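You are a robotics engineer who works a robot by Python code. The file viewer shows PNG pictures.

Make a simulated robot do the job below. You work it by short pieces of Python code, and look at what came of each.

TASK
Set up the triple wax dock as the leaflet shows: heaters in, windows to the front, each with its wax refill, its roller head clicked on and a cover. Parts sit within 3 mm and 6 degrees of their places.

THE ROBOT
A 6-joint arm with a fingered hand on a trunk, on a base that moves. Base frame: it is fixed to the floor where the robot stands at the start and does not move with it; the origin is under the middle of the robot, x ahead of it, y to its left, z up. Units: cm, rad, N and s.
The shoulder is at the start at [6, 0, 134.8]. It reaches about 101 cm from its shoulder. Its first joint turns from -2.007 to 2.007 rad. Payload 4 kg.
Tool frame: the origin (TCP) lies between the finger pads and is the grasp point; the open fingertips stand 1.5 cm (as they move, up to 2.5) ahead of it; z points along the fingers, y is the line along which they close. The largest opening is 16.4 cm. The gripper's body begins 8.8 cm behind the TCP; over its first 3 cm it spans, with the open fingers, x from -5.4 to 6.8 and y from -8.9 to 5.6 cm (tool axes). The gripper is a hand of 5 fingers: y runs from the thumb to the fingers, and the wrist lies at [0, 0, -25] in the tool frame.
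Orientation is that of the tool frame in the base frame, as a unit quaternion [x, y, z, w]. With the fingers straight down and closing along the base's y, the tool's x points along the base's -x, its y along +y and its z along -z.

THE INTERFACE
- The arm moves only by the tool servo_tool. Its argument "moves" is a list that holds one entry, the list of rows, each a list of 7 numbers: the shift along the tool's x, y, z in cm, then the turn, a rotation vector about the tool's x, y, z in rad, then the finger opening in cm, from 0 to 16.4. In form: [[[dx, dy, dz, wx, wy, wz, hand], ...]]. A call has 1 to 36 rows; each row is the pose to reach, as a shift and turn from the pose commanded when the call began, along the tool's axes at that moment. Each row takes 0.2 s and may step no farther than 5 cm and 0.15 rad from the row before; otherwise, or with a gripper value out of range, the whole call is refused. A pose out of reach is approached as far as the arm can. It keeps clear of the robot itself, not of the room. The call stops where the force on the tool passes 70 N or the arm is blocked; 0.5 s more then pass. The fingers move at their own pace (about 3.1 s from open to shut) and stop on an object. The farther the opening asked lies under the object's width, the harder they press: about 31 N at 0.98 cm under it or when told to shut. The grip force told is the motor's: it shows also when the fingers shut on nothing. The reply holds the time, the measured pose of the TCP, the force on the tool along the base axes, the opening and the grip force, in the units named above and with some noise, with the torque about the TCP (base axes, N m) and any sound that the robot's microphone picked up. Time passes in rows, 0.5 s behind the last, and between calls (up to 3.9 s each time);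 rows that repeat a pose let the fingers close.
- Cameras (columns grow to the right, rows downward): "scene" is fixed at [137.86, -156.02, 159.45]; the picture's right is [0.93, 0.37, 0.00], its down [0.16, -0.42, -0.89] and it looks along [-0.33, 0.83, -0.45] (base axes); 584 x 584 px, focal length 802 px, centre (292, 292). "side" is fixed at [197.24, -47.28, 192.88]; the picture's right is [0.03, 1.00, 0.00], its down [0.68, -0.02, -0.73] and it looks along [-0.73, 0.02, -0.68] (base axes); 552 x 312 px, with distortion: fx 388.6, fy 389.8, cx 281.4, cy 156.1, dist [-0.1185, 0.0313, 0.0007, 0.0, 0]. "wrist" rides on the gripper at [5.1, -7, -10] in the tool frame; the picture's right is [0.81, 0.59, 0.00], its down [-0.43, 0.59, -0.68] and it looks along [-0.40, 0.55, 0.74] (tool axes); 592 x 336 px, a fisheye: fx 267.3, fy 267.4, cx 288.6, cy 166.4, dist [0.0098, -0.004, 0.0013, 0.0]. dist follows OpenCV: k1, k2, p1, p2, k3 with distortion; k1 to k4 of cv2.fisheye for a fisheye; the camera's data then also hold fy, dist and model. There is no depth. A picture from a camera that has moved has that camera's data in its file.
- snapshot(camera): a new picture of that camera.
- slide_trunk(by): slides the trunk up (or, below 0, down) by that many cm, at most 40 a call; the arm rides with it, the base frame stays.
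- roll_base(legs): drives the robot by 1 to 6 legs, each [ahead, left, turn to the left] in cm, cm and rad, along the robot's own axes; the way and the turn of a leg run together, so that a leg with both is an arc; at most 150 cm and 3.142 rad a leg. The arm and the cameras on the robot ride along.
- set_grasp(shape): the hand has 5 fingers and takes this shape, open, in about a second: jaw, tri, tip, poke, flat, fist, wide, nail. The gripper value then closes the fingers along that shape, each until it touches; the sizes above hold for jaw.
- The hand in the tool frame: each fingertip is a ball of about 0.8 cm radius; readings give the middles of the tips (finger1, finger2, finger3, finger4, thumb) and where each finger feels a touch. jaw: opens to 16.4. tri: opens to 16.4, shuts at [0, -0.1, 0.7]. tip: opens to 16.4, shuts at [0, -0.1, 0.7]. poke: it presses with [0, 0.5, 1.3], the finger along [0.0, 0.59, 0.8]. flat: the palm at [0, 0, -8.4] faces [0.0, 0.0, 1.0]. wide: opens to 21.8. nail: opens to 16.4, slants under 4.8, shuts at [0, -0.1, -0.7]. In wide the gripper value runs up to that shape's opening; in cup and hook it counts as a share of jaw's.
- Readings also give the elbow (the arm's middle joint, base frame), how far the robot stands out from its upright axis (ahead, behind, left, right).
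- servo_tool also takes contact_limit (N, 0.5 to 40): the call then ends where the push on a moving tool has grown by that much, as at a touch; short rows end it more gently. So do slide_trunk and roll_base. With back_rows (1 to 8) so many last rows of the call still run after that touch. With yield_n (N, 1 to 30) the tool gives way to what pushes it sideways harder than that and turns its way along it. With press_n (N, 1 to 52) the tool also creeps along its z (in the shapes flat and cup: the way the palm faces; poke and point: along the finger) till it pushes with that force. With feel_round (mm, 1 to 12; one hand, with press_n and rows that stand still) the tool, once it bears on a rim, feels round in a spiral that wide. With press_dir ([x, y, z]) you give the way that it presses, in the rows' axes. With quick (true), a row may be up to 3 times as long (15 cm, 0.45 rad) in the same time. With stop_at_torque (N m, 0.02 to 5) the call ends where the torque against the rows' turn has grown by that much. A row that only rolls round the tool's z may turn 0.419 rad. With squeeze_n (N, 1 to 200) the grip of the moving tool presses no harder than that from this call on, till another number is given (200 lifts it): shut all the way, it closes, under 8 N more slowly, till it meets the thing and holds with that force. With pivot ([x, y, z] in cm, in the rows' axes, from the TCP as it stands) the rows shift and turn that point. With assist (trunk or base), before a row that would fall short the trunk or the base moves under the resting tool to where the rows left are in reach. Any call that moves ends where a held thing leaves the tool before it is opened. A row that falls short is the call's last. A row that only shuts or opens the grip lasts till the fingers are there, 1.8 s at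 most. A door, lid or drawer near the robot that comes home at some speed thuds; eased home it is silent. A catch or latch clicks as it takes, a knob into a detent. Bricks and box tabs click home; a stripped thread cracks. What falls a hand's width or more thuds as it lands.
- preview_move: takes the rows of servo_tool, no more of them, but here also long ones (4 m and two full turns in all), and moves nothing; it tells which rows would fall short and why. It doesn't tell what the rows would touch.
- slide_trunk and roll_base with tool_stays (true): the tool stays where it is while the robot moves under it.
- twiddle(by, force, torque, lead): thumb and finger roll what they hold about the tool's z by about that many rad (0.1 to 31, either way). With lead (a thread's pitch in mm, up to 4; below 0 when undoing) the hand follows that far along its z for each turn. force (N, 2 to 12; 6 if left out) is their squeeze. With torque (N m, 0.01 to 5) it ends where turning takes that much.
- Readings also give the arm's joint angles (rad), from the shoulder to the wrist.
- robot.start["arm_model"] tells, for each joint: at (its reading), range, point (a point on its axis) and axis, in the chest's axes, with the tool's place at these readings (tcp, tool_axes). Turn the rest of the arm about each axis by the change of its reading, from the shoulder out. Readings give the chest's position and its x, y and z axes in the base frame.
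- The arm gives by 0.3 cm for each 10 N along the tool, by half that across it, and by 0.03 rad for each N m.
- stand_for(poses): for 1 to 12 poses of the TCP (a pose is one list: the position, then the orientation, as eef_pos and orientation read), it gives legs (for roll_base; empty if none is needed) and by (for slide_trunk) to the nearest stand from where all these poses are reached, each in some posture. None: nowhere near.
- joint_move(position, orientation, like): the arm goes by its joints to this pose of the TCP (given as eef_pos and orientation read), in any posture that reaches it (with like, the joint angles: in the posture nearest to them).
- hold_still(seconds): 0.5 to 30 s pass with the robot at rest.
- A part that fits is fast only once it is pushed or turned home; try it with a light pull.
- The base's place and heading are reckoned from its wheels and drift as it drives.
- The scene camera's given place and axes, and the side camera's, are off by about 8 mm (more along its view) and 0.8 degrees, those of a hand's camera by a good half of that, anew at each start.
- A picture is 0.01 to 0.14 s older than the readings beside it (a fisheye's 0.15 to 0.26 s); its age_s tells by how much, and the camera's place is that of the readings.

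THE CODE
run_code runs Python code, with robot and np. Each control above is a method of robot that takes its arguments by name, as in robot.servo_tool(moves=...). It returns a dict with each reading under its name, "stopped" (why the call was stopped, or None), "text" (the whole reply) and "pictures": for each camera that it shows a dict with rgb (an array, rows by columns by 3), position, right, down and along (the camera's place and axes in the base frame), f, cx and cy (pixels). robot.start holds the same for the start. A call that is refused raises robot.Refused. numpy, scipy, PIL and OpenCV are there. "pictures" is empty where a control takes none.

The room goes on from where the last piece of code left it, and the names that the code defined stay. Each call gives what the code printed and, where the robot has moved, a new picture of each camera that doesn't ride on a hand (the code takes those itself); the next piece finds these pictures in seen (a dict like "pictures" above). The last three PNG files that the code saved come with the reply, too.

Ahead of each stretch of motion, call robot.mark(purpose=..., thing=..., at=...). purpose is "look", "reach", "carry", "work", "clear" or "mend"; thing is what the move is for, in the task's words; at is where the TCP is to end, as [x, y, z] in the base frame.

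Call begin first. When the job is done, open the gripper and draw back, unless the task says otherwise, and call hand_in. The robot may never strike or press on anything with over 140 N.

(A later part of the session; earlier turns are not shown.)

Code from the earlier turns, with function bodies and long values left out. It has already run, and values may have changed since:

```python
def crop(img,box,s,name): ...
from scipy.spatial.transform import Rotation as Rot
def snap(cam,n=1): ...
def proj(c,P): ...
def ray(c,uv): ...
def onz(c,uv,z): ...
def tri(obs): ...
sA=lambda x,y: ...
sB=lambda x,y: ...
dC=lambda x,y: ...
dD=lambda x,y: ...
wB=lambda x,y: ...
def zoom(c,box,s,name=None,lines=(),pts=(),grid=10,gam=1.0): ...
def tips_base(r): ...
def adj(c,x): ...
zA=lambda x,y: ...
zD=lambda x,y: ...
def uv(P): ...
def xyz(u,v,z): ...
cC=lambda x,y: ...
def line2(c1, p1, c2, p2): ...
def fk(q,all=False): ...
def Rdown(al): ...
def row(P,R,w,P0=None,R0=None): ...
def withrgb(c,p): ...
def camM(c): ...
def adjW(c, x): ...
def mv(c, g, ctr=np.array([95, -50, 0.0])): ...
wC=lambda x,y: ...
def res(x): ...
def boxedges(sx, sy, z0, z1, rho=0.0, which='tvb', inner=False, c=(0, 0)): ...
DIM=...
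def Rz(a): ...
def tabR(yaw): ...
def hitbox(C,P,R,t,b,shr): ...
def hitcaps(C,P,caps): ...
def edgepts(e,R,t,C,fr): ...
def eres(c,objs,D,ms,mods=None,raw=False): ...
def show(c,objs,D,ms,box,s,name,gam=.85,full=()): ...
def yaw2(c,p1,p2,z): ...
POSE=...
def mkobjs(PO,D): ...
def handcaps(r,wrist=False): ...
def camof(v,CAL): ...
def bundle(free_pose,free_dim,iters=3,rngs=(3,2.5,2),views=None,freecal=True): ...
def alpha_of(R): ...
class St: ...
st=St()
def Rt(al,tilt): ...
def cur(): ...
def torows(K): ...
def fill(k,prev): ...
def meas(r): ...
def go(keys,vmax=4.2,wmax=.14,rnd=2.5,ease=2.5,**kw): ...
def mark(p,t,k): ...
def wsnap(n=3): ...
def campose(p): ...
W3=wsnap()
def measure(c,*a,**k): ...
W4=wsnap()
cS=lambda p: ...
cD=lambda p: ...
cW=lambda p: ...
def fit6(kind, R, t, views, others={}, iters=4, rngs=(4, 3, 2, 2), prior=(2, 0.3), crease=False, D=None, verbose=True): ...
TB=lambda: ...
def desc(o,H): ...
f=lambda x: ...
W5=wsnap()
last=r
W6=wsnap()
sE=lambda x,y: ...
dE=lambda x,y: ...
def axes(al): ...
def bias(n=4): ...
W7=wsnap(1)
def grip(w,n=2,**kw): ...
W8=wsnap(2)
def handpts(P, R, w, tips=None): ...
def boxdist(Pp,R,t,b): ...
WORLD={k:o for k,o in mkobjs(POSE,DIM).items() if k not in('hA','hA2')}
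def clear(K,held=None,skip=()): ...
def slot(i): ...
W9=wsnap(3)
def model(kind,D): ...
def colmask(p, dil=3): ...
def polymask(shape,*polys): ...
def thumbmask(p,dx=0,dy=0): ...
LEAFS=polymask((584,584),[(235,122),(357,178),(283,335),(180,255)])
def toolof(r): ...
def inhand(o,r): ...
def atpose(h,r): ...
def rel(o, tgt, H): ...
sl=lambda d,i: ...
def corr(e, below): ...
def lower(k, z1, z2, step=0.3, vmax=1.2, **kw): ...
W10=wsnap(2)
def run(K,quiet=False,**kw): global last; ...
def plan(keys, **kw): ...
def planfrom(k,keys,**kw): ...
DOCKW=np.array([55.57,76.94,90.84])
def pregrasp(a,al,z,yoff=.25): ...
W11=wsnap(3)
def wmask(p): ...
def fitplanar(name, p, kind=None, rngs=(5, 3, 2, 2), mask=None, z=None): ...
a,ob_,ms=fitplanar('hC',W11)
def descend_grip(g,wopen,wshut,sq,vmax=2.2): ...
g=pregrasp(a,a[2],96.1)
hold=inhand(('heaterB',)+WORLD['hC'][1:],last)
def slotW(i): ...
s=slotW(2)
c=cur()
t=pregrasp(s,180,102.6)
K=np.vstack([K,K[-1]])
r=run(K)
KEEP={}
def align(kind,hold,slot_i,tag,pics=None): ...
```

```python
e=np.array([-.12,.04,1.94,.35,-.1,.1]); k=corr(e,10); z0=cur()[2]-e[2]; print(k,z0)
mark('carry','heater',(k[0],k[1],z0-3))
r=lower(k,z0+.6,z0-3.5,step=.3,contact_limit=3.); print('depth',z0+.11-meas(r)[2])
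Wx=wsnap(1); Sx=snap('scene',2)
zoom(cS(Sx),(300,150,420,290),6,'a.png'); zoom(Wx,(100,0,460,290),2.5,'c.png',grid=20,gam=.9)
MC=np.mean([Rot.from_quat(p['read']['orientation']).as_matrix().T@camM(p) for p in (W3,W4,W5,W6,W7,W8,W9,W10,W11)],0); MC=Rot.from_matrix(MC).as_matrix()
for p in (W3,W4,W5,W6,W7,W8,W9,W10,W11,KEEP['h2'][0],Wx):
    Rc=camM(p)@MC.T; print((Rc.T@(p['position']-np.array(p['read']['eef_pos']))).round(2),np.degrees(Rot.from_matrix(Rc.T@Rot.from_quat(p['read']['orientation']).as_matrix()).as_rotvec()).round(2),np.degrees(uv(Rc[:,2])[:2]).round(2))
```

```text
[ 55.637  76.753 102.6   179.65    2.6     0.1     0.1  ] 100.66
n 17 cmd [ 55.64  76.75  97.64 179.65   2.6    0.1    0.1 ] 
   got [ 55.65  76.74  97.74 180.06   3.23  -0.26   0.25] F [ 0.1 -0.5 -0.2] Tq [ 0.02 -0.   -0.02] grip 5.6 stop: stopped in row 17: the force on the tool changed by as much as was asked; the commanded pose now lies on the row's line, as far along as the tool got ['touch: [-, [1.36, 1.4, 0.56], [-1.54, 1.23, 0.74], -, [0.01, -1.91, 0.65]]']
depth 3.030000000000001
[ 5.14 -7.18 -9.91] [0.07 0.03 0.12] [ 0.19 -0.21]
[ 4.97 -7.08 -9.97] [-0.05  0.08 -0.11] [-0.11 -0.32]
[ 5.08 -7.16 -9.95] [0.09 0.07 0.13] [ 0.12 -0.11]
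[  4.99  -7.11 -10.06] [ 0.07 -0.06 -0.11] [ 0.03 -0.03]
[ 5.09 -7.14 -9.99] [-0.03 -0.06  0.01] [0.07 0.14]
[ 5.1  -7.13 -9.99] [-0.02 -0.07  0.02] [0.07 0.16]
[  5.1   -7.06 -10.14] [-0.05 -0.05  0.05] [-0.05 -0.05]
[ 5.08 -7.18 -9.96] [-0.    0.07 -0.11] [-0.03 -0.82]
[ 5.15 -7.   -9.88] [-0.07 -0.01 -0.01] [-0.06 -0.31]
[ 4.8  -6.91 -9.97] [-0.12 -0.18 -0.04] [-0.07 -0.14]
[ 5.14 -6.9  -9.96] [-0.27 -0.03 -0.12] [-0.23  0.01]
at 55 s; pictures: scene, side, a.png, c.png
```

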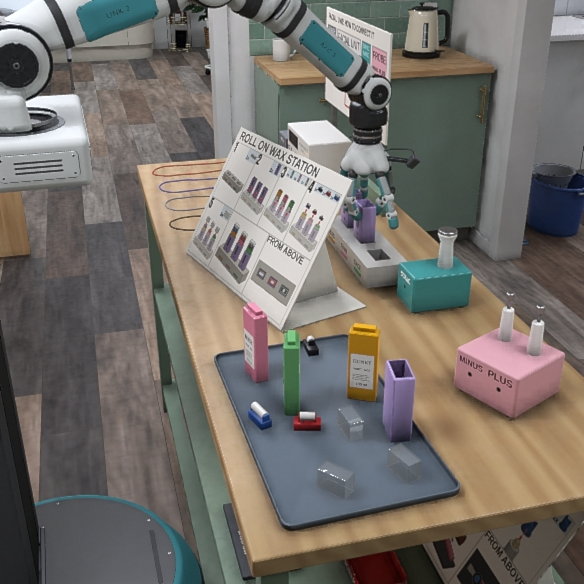

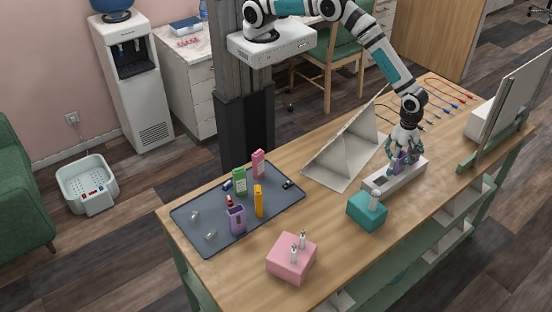

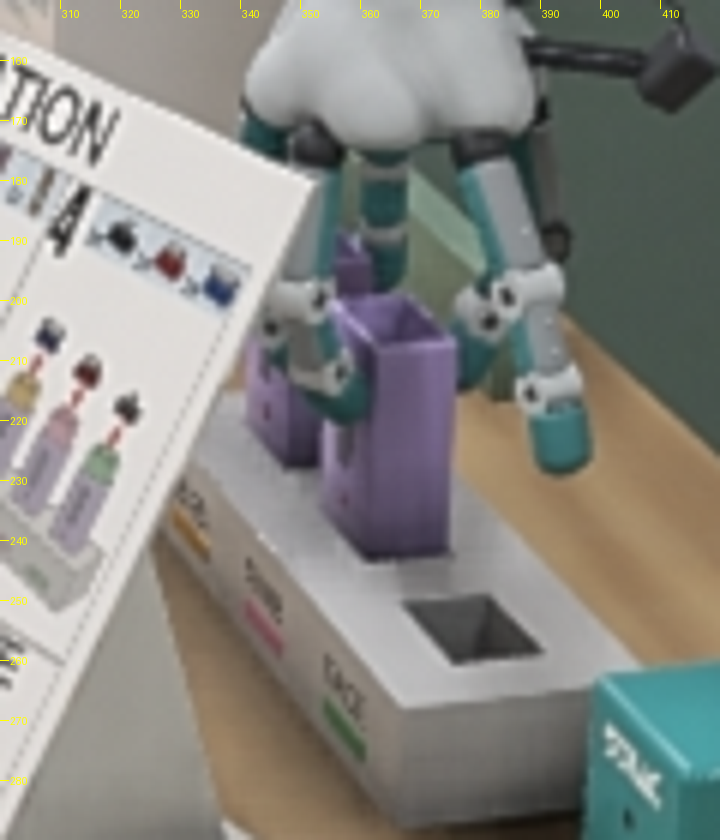

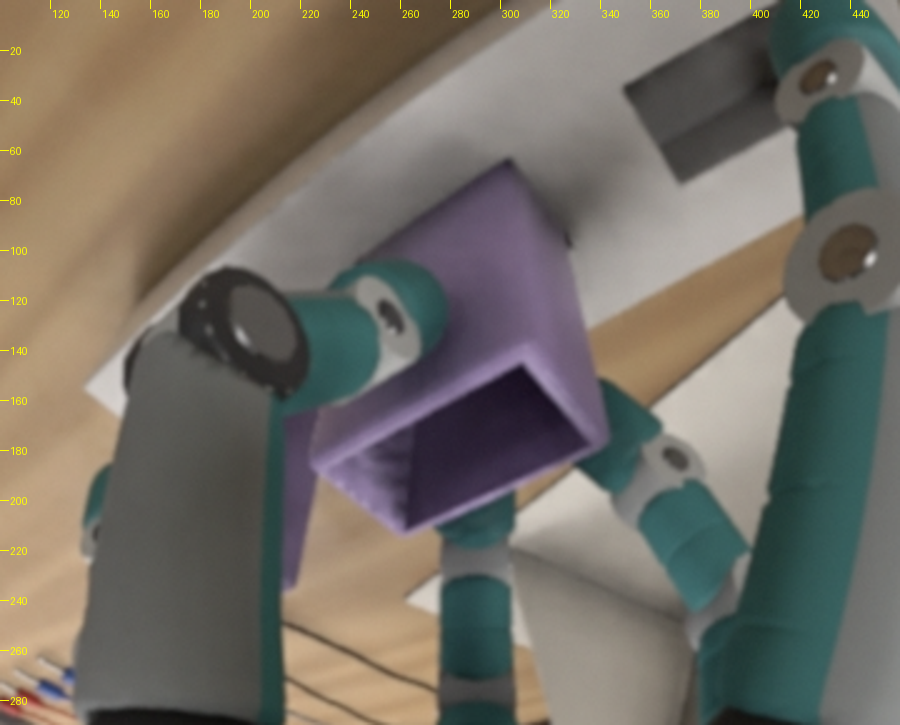

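```python
_torows=torows
def torows(K):
    rows=_torows(K)
    for rw,k in zip(rows,K):
        if np.allclose(np.radians(k[5:7]),st.tilt,atol=1e-7): rw[3:6]=[0.,0.,float(st.al-np.radians(k[3]))]
    return rows
DOCKW=np.array([55.47,76.95,90.75]); WORLD['dock']=('dock',tabR(0),xyz(*DOCKW))
for i in(1,2): WORLD['h%d'%i]=('heater',tabR(0),xyz(*(slotW(i)-[0,0,3])))
def release(w=5.2,dz=0):
    k=cur(); k[2]+=dz; k[4]=w; mark('clear',THING,(k[0],k[1],k[2]+6)); run([k]); return k
THING='heater'
k=cur(); k[4]=5.2
g=pregrasp(POSE['hB'],POSE['hB'][2]-180,103.2)
K=planfrom(k,[(k[0],k[1],103.5,180),(60,77,115.3,140),(82,76,115.8,10),(108,64,110,-150),g],vmax=4.3,wmax=.27,rnd=5); K=np.vstack([K,K[-1]]); print(len(K))
D_=np.array([np.r_[g[:2],z,g[3],w,0,0] for z,w in((99,5.2),(96.1,5.2),(96.1,3.2))]); clear(np.vstack([k,K,D_]),skip=('hB','h2')); print(robot.preview_move(moves=[torows(K)])['text'][:100])
```

```text
29
clearance {('hand', 'h1'): (0.3, [56.0, 77.0, 98.0]), ('hand', 'leaflet'): (3.0, [71.0, 76.0, 116.0]), ('hand', 'honey'): (2.7, [116.0, 60.0, 96.0]), ('hand', 'honey+'): (3.3, [116.0, 60.0, 96.0])}
every row is in reach
fingertips at the last pose, as now bent (base frame): [[124.3, -64.5, 102.8],
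at 55 s; pictures: scene, side
```

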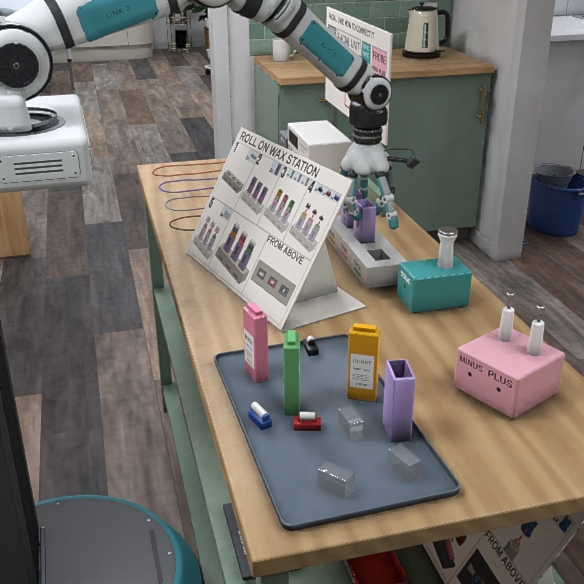

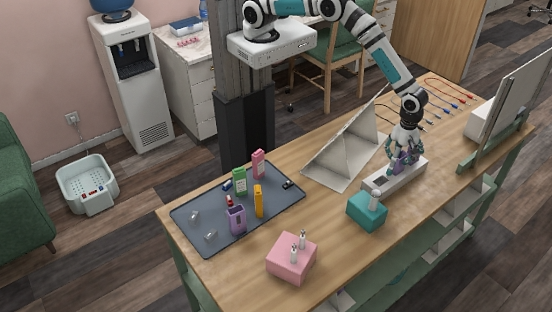

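```python
k=release(5.2)
K=plan([(k[0],k[1],107,180),(61,77,115.5,145),(82,76,115.8,10),(108,64,110,-150),g],vmax=4.0,wmax=.27,rnd=3.5); K=np.vstack([K,K[-1]]); print(len(K))
mark('reach','heater',(g[0],g[1],96.1)); r=run(K,quick=True)
W13=wsnap(3)
a,ob_,ms=fitplanar('hB',W13); show(cW(W13),{'o':ob_},DIM,ms,(100,0,460,290),3.2,'a.png')
```

```text
n 1 cmd [ 55.64  76.75  97.64 179.65   5.2    0.1    0.1 ] 
   got [ 55.76  76.6   97.68 179.96   5.06  -0.26   0.26] F [-0.1  0.2 -0.9] Tq [-0.01  0.01  0.01] grip 0.0 stop: None ['mean force: [-0.01, -0.15, 0.29]']
31
n 31 cmd [ 116.13   60.39  103.2  -188.09    5.2     0.1     0.1 ] 
   got [ 116.26   60.03  103.1  -187.89    5.05    0.08    0.41] F [ 0.1 -0.3 -0.7] Tq [ 0.03  0.05 -0.03] grip 0.0 stop: None []
hB [116.12  60.76  -8.27  86.16] shift [-0.12  0.24  0.01] -0.18 n 99 med 0.21
at 64 s; pictures: scene, side, a.png
```

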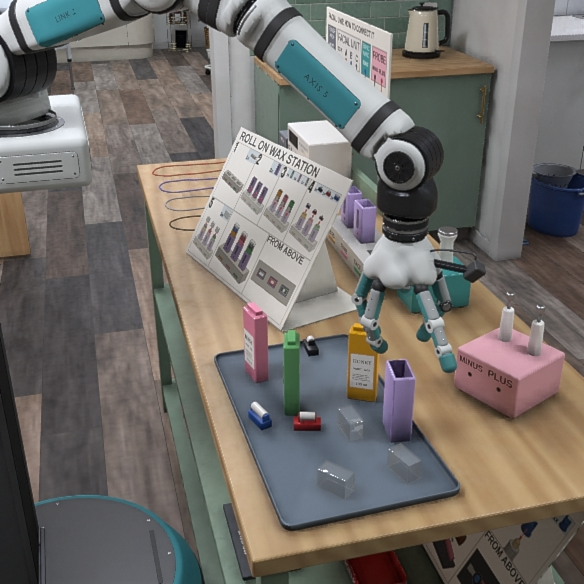

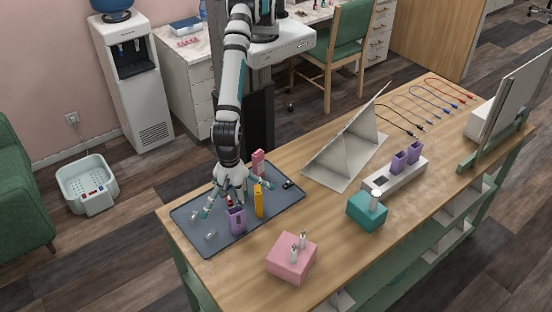

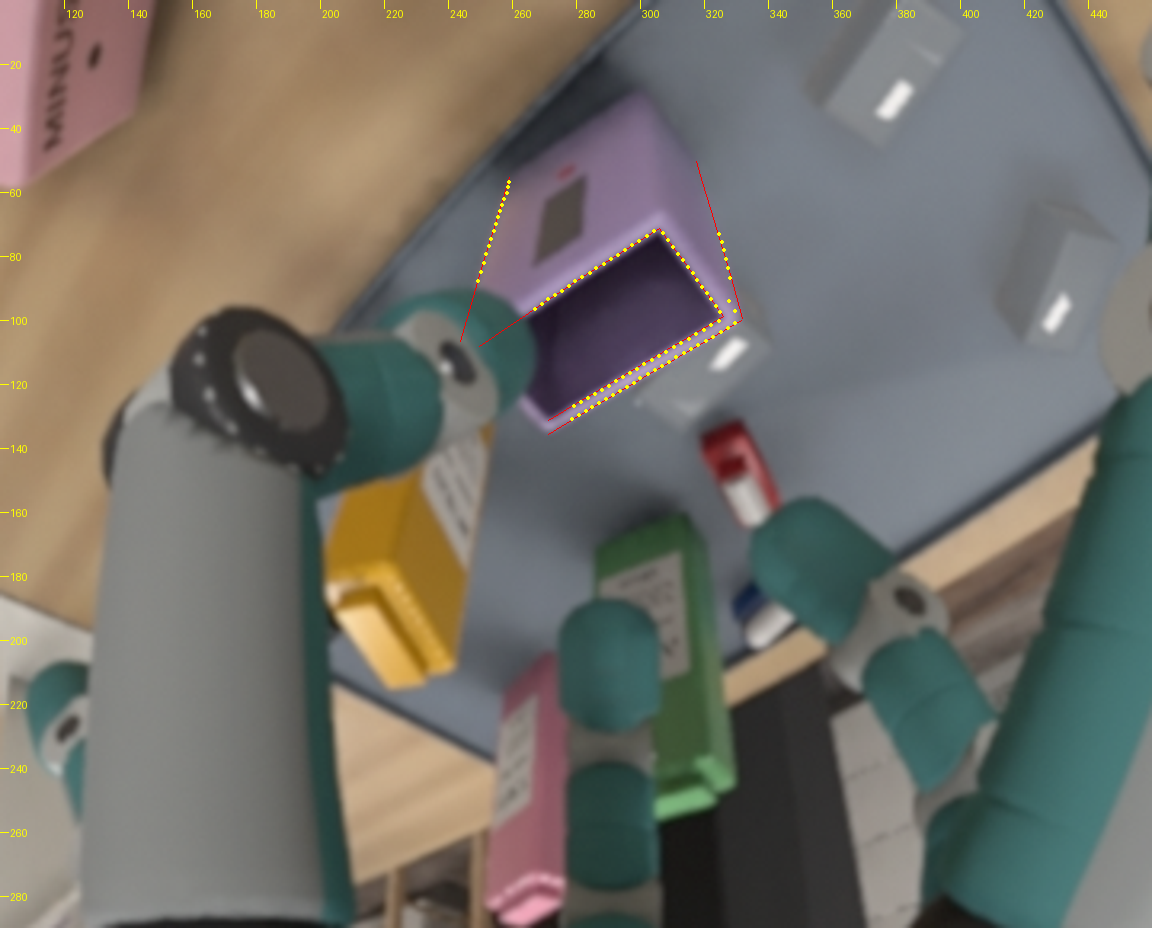

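```python
MOFF=np.array([5.09,-7.07,-10.])
def implied(p):
    Rc=camM(p)@MC.T; return {'eef_pos':p['position']-Rc@MOFF,'orientation':Rot.from_matrix(Rc).as_quat(),'width':0}
def target(a,al,z,p,yoff=.25,xoff=0):
    d=meas(implied(p))-cur(); ex,ey=axes(al); q=np.array(a[:2])+yoff*ey+xoff*ex-d[:2]; print('implied-cmd',d.round(2))
    return np.array([q[0],q[1],z-d[2],al-d[3]]),d
def holdfrom(o,k,d):   # the part in the tool frame, if the tool is at commanded k plus offset d
    r={'eef_pos':xyz(*(k[:3]+d[:3])),'orientation':Rt(np.radians(k[3]+d[3]),np.radians(k[5:7])).as_quat()}; return inhand(o,r)
g,d=target(a,a[2]-180,96.2,W13); mark('reach','heater',g)
r=descend_grip(g,5.2,2.6,5.5); print(r['fingertips'])
hold=holdfrom(('heaterB',)+WORLD['hB'][1:],cur(),d); print(hold[2])
s=slotW(3); c=cur(); t=pregrasp(s,0,102.6)
K=plan([(c[0],c[1],110,c[3]+8),(100,68,115.3,-110),(82,76.5,115.5,-40),(s[0]+2,s[1]+.3,114.5,-3),t],vmax=4,rnd=4); K=np.vstack([K,K[-1]]); print(len(K))
D_=np.array([np.r_[t[:2],z,t[3],w,0,0] for z,w in((97.7,3.2),(97.7,5.2))])
clear(np.vstack([K,D_]),(5.2,3.1,-1,10),skip=('hB',)); print(robot.preview_move(moves=[torows(K)])['text'][:100])
zoom(wsnap(1),(130,20,420,290),3,'c.png',grid=20)
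```

```text
implied-cmd [-0.18 -0.3  -0.03  0.2  -5.2   0.05 -0.02]
n 9 cmd [ 116.26   60.81   96.23 -188.47    2.6     0.      0.  ] 
   got [ 116.34   60.69   96.25 -188.3     3.29   -0.26    0.02] F [-0.6  0.2  0.4] Tq [-0.   -0.04  0.03] grip 5.2 stop: None ['mean force: [-0.25, -0.12, 0.0]', 'touch: [-, [1.51, 1.45, 0.6], [-1.44, 1.36, 0.66], -, [0.0, -1.75, 0.64]]']
[[9.77, -3.16, 0.09], [1.49, 1.94, 0.61], [-1.37, 1.94, 0.68], [-10.08, -3.23, -0.06], [-0.01, -2.41, 0.75]]
[-0.    -0.25  10.035]
32
clearance {('hand', 'honey'): (3.2, [116.0, 61.0, 99.0]), ('part', 'honey'): (3.4, [112.0, 63.0, 111.0]), ('part', 'honey+'): (3.3, [111.0, 63.0, 112.0]), ('part', 'dock'): (-1.8, [64.0, 77.0, 99.0]), ('hand', 'h2'): (0.2, [64.0, 77.0, 98.0]), ('hand', 'h1'): (3.2, [64.0, 77.0, 98.0])}
every row is in reach
fingertips at the last pose, as now bent (base frame): [[91.9, -0.2, 102.5], [
at 67 s; pictures: scene, side, c.png
```

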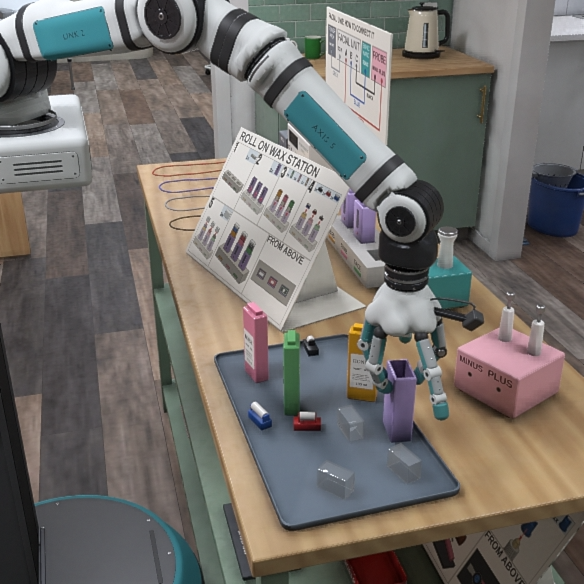

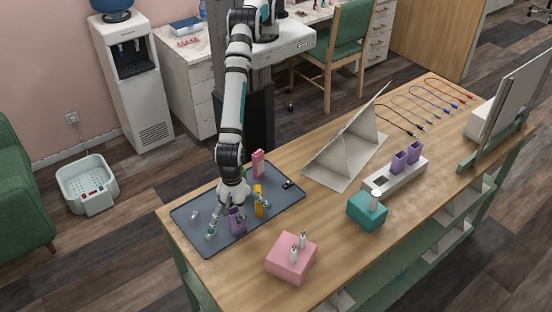

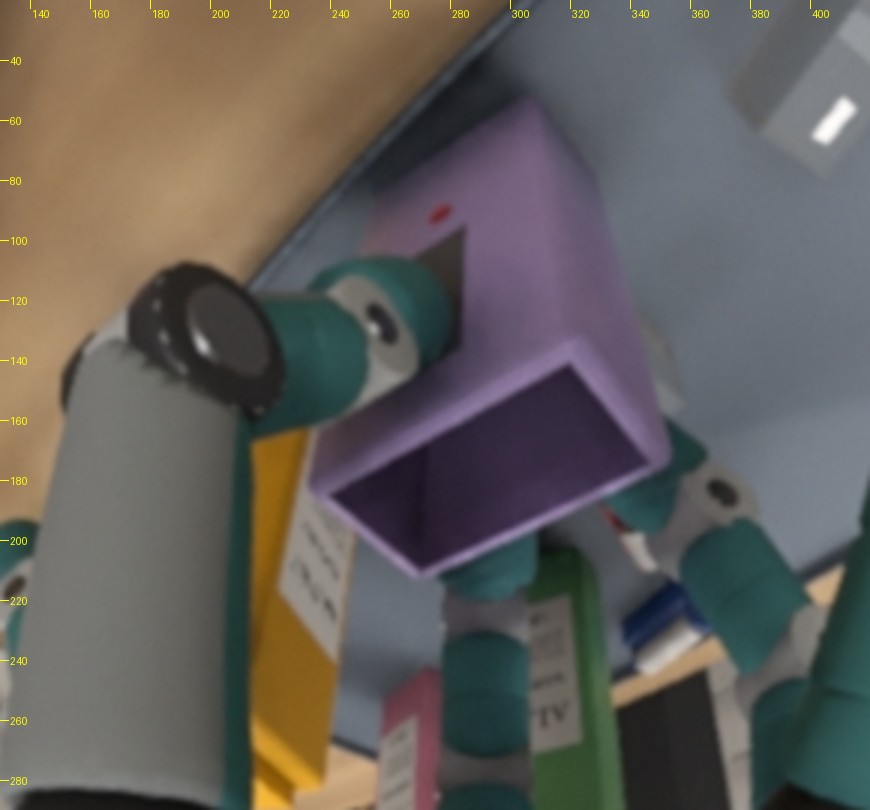

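```python
mark('carry','heater',(s[0],s[1],97.8)); r=run(K); WORLD.pop('hB')
ew,ef=align('heaterB',hold,3,'h3')
```

```text
n 32 cmd [ 64.32  77.32 102.6    0.     2.6    0.     0.  ] 
   got [ 64.34  77.24 102.52  -0.19   3.1    0.15   0.21] F [ 0.2 -0.3 -1.6] Tq [ 0.01 -0.01 -0.03] grip 6.1 stop: None ['touch: [-, [1.45, 1.37, 0.67], [-1.36, 1.44, 0.71], -, [0.0, -1.84, 0.69]]']
fit [(162, 0.11)] sd [0.02 0.01 0.02] [0.07 0.1  0.22]
wrist bottom [64.13 76.86 92.4 ] top [ 64.03  76.63 103.36] yaw 179.67 lean(u,v) [-0.52 -1.18]
fit [(131, 0.11)] sd [0.02 0.01 0.05] [0.14 0.17 0.09]
dock bottom [55.57 76.72 90.75] top [55.57 76.72 90.75] yaw -0.02 lean(u,v) [ 0.1  -0.06]
fit [(35, 0.12), (26, 0.12)] sd [0.03 0.05 0.03] [0.38 0.32 0.39]
fixed bottom [64.18 76.65 92.42] top [ 64.28  76.45 103.38] yaw 179.53 lean(u,v) [ 0.54 -1.04]
rel wrist [-0.353  0.139  1.664 -0.307 -0.624 -1.116] 
rel fixed [-0.44   0.109  1.694 -0.487  0.542 -1.043]
at 75 s; pictures: scene, side, a.png, b.png
```

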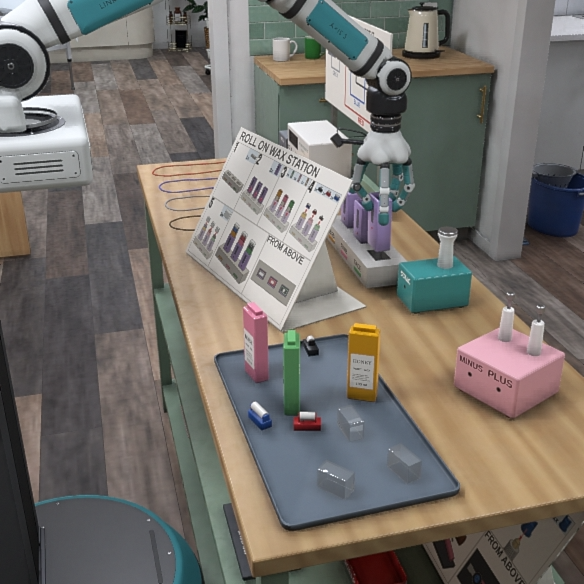

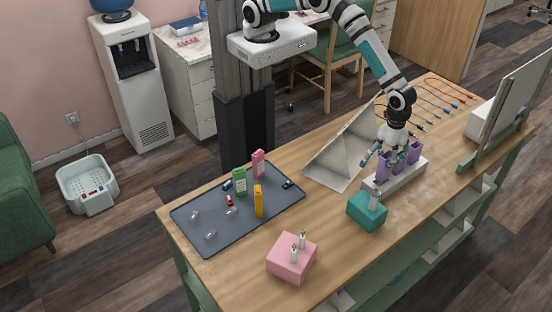

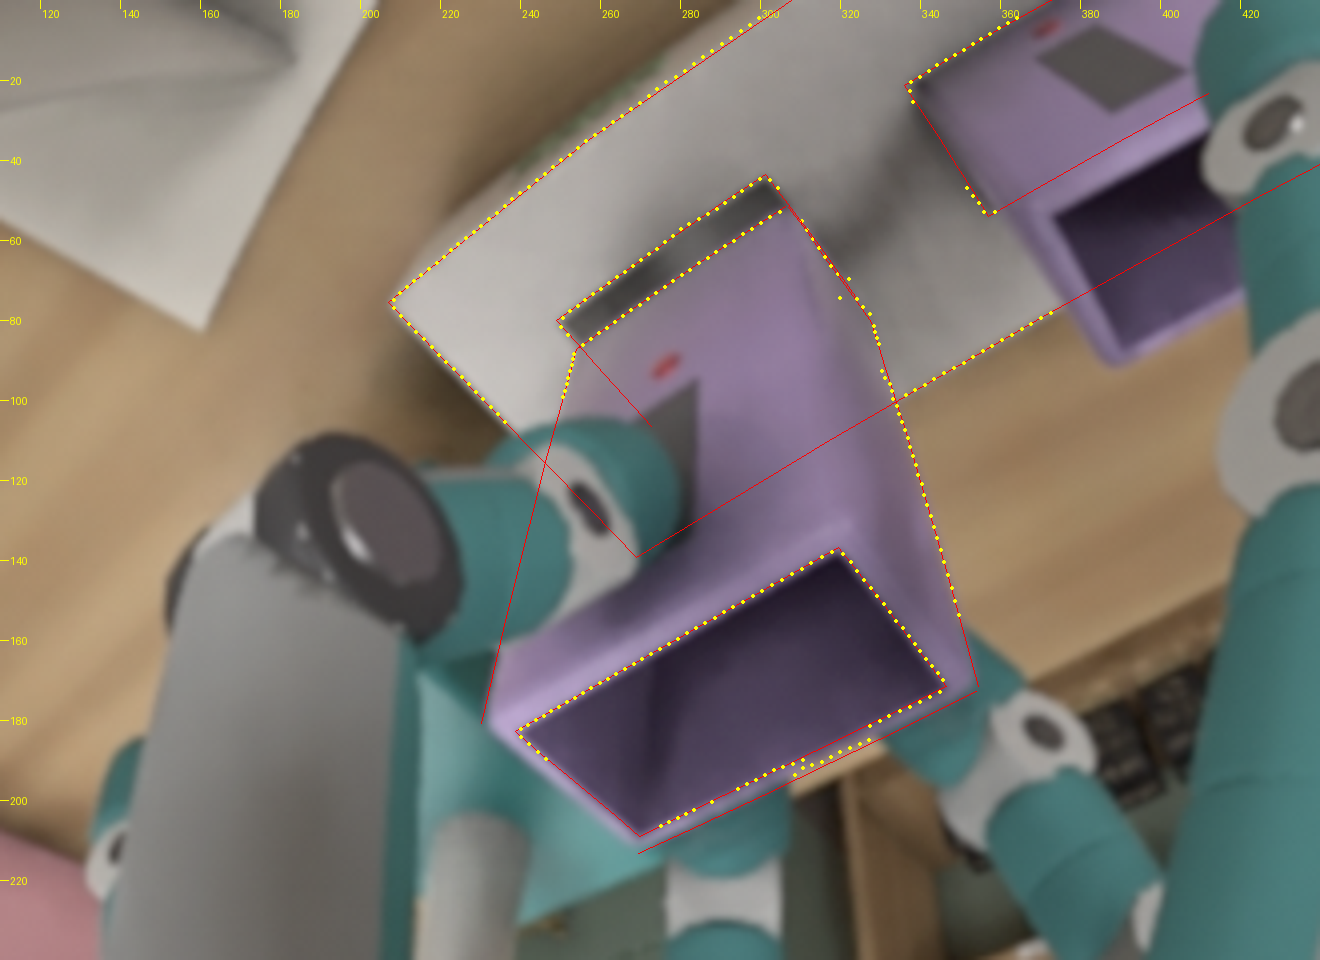

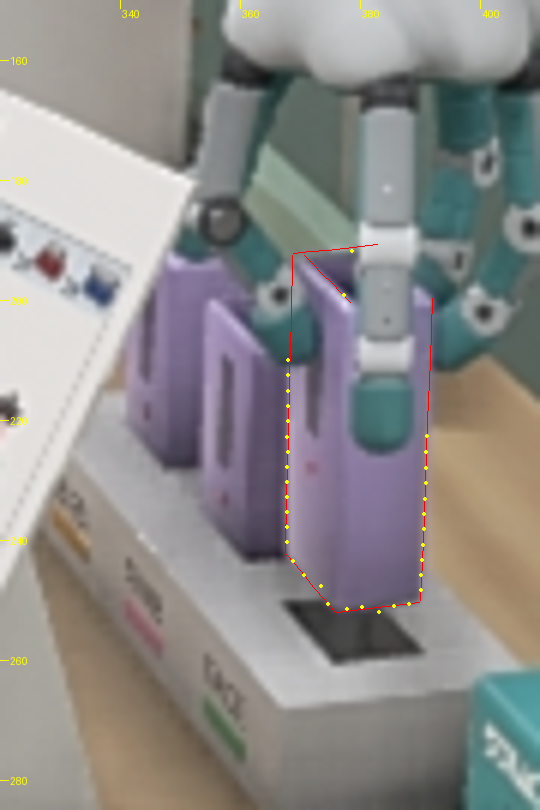

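```python
e=np.array([-.37,.13,1.67,-.35,-.1,-1.0]); k=corr(e,10); z0=cur()[2]-e[2]; print(k,z0)
mark('carry','heater',(k[0],k[1],z0-3))
r=lower(k,z0+.6,z0-3.5,step=.3,vmax=.7,contact_limit=3.); print('depth',z0-cur()[2],z0-meas(r)[2])
Wx=wsnap(1); Sx=snap('scene',2)
zoom(cS(Sx),(300,150,420,290),6,'a.png'); zoom(Wx,(100,0,460,290),2.5,'c.png',grid=20,gam=.9)
WORLD['h3']=('heater',tabR(0),xyz(*(slotW(3)-[0,0,3])))
for nm in('honey','pink','green'):
  for al in (POSE[nm][2],POSE[nm][2]-180):
    g=pregrasp(POSE[nm],al,98.2); old=(st.P,st.al,st.w,st.tilt); st.P=xyz(g[0],g[1],104); st.al=np.radians(al); st.w=4.4
    print(nm,round(al)); clear(np.array([np.r_[g,4.4,0,0],np.r_[g,2.4,0,0]]),skip=(nm,)); st.P,st.al,st.w,st.tilt=old
```

```text
[ 64.708  77.365 102.6     0.35    2.6    -1.      0.1  ] 100.92999999999999
n 18 cmd [64.71 77.36 97.73  0.35  2.6  -1.    0.1 ] 
   got [64.73 77.03 97.83  0.32  3.1  -0.97 -0.11] F [-0.6 -0.3  0. ] Tq [ 0.01 -0.01  0.03] grip 5.7 stop: stopped in row 18: the force on the tool changed by as much as was asked; the commanded pose now lies on the row's line, as far along as the tool got ['touch: [-, [1.48, 1.36, 0.78], [-1.37, 1.39, 0.69], -, [-0.03, -1.74, 0.63]]']
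depth 3.1970443349753737 3.0999999999999943
honey 61
clearance {('hand', 'green+'): (-0.3, [106.0, 59.0, 98.0]), ('hand', 'green'): (-0.8, [106.0, 59.0, 98.0])}
honey -119
clearance {}
pink 13
clearance {('hand', 'green'): (1.4, [96.0, 44.0, 98.0]), ('hand', 'green+'): (1.9, [96.0, 44.0, 98.0])}
pink -167
clearance {('hand', 'green+'): (-0.2, [96.0, 44.0, 98.0]), ('hand', 'green'): (-0.8, [96.0, 44.0, 98.0])}
green -15
clearance {('hand', 'pink'): (0.9, [106.0, 48.0, 98.0]), ('hand', 'pink+'): (1.3, [106.0, 48.0, 98.0])}
green -195
clearance {('hand', 'pink'): (3.4, [106.0, 47.0, 98.0])}
at 79 s; pictures: scene, side, a.png, c.png
```

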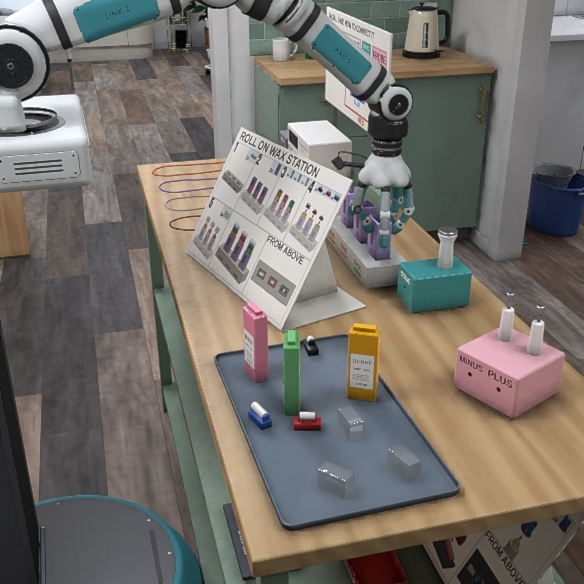

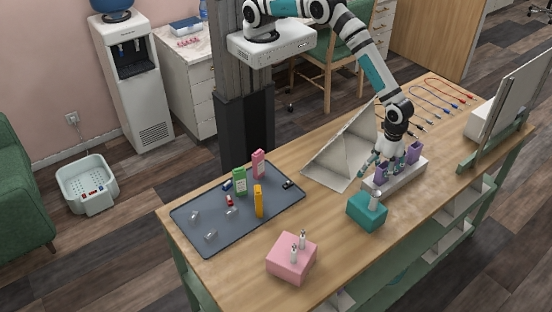

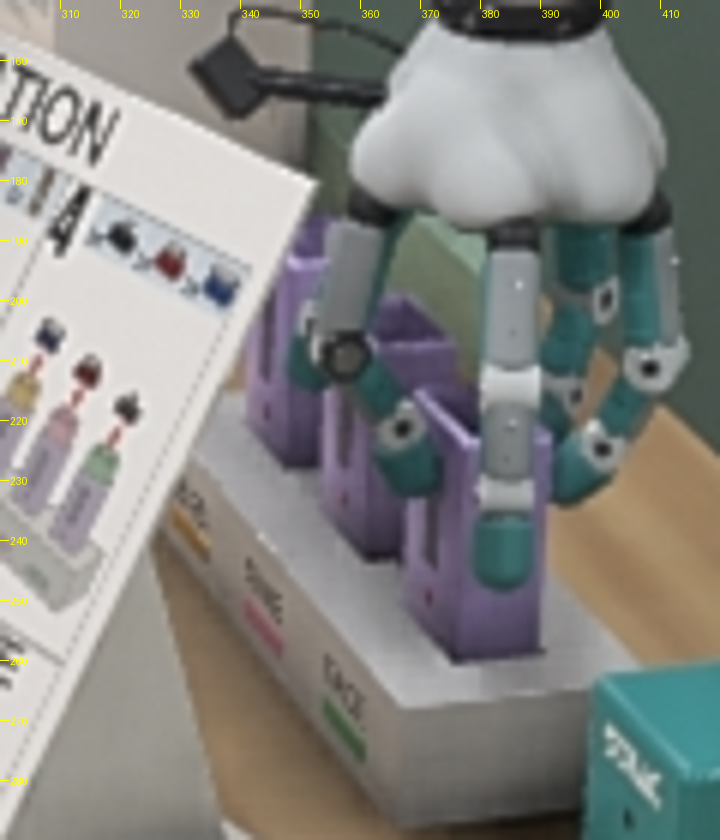

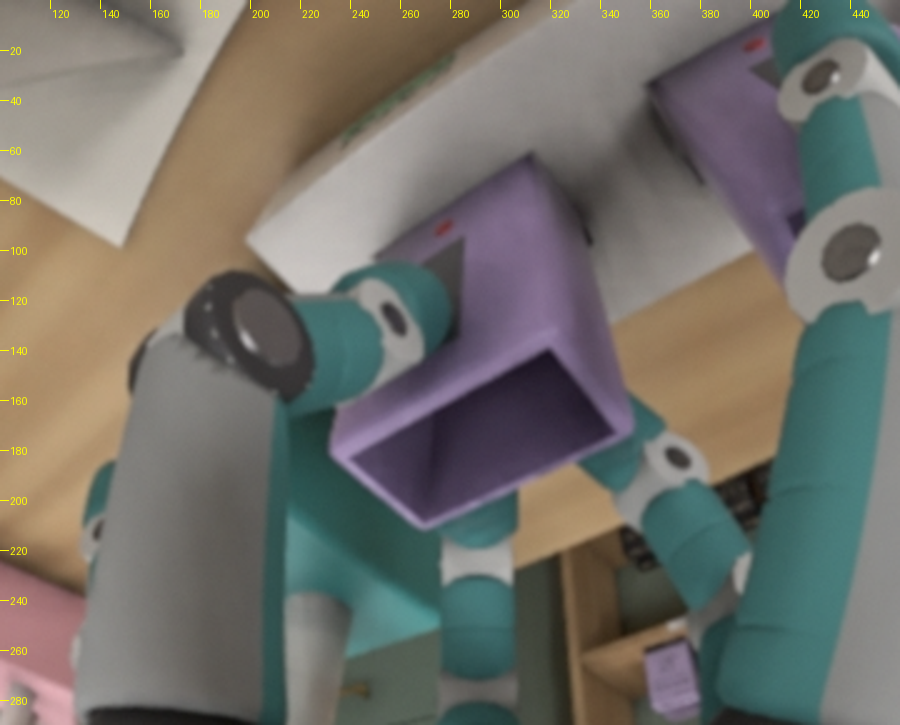

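```python
k=cur(); k[4]=5.2
g=pregrasp(POSE['honey'],POSE['honey'][2]-180,104.6,.19)
keys=[(k[0],k[1],107,0,5.2,0,0),(68,77.3,115.5,-3),(86,75,115.8,-45),(102,63,110,-105,4.2),np.r_[g,4.2]]
K=planfrom(k,keys,vmax=4.2,rnd=3.5); K=np.vstack([K,K[-1]]); print(len(K)); clear(np.vstack([k,K]),skip=('h3',))
release(5.2); THING='wax refill'; mark('reach','honey wax refill',(g[0],g[1],98.2)); r=run(K)
W14=wsnap(3)
a,ob_,ms=fitplanar('honey',W14); show(cW(W14),{'o':ob_},DIM,ms,(100,0,460,290),3.2,'a.png')
S14=snap('scene',4); D14=snap('side',4); zoom(cD(D14),(350,130,440,210),10,'b.png')
```

```text
23
clearance {('hand', 'h2'): (0.1, [65.0, 77.0, 98.0])}
n 1 cmd [64.71 77.36 97.73  0.35  5.2  -1.    0.1 ] 
   got [64.76 77.02 97.84  0.32  5.   -0.97 -0.11] F [-0.1  0.1 -0.2] Tq [-0.01 -0.    0.  ] grip 0.1 stop: None ['mean force: [0.03, 0.16, 0.18]']
n 23 cmd [ 106.39   58.54  104.6  -118.82    4.2     0.      0.  ] 
   got [ 106.27   58.42  104.69 -118.73    4.24   -0.38   -0.17] F [-0.2 -0.8  0.2] Tq [-0.   -0.02  0.04] grip 0.1 stop: None []
honey [106.31  58.65  61.36  86.08] shift [ 0.02  0.14 -0.08] 0.17 n 94 med 0.4
at 86 s; pictures: scene, side, a.png, b.png
```

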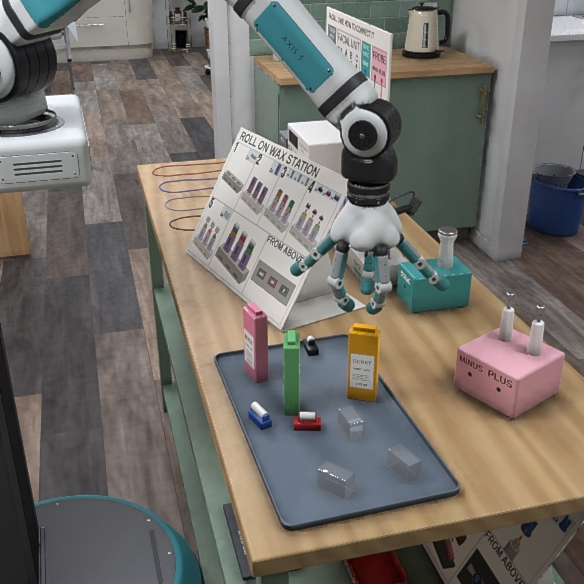

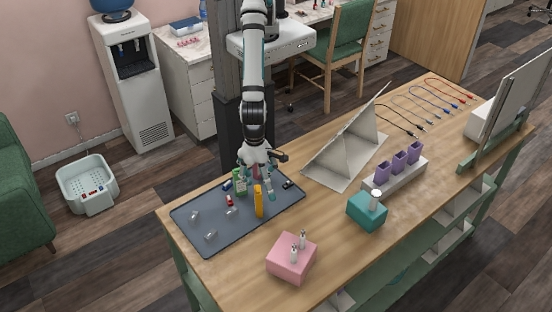

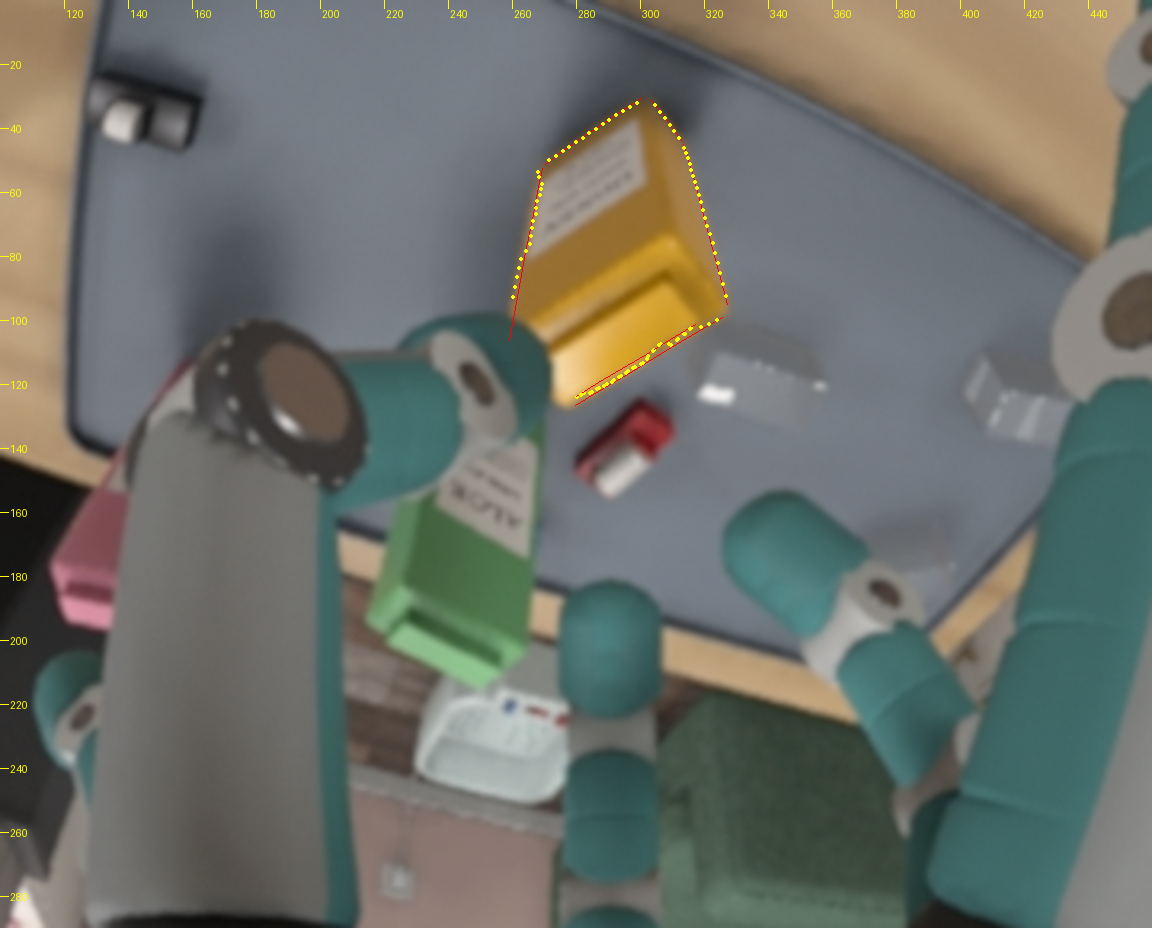

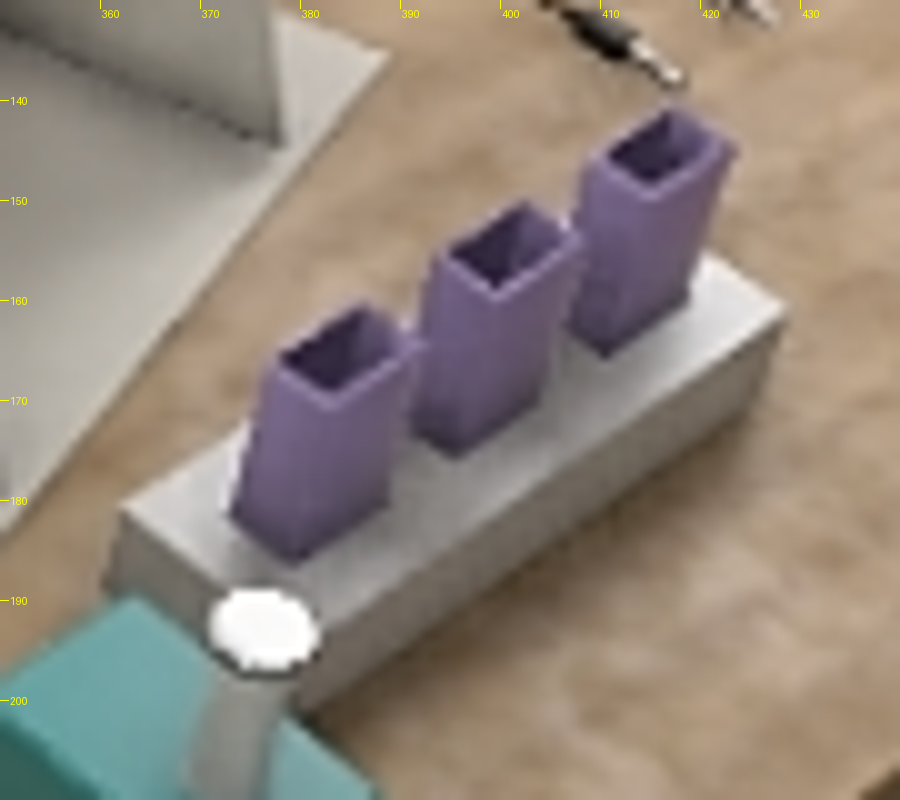

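```python
g,d=target(a,a[2]-180,98.2,W14,yoff=.19); mark('reach','honey wax refill',g)
r=descend_grip(g,4.2,1.7,6); print(r['fingertips'])
hold=holdfrom(WORLD['honey'],cur(),d); print(hold[2])
s=slotW(1); c=cur(); t=pregrasp(s,0,112.2,.19)
K=plan([(c[0],c[1],111,c[3]+6),(98,68,115.3,-85),(82,76.5,115.5,-35),(s[0]+8,s[1]+.3,115.2,-2),t],vmax=4,rnd=4); K=np.vstack([K,K[-1]]); print(len(K))
clear(K,(4.45,2.3,-.8,12.05),skip=('honey',)); print(robot.preview_move(moves=[torows(K)])['text'][:100])
W15=wsnap(2); ob_=atpose(hold,implied(W15)); show(cW(W15),{'o':ob_},DIM,[],(200,20,380,220),6,'c.png',full=['o'])
```

```text
implied-cmd [ 0.08 -0.32  0.01  0.13 -4.2  -0.27 -0.1 ]
n 9 cmd [ 106.39   58.88   98.19 -118.77    1.7     0.      0.  ] 
   got [ 106.31   58.81   98.28 -118.84    2.67   -0.32   -0.07] F [-0.8 -0.  -0.3] Tq [-0.   -0.02  0.01] grip 6.2 stop: None ['mean force: [-0.18, -0.19, -0.08]', 'touch: [-, [1.11, 0.99, 0.55], [-1.14, 1.0, 0.6], -, [-0.02, -1.44, 0.62]]']
[[10.08, -3.36, -0.14], [1.12, 1.63, 0.58], [-1.21, 1.61, 0.58], [-10.0, -3.17, -0.08], [0.07, -1.98, 0.61]]
[-0.    -0.19  12.123]
25
clearance {('part', 'h1'): (1.4, [46.0, 77.0, 112.0]), ('part', 'h2'): (2.8, [50.0, 77.0, 114.0])}
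every row is in reach
fingertips at the last pose, as now bent (base frame): [[81.0, 14.3, 112.3], [
at 89 s; pictures: scene, side, c.png
```

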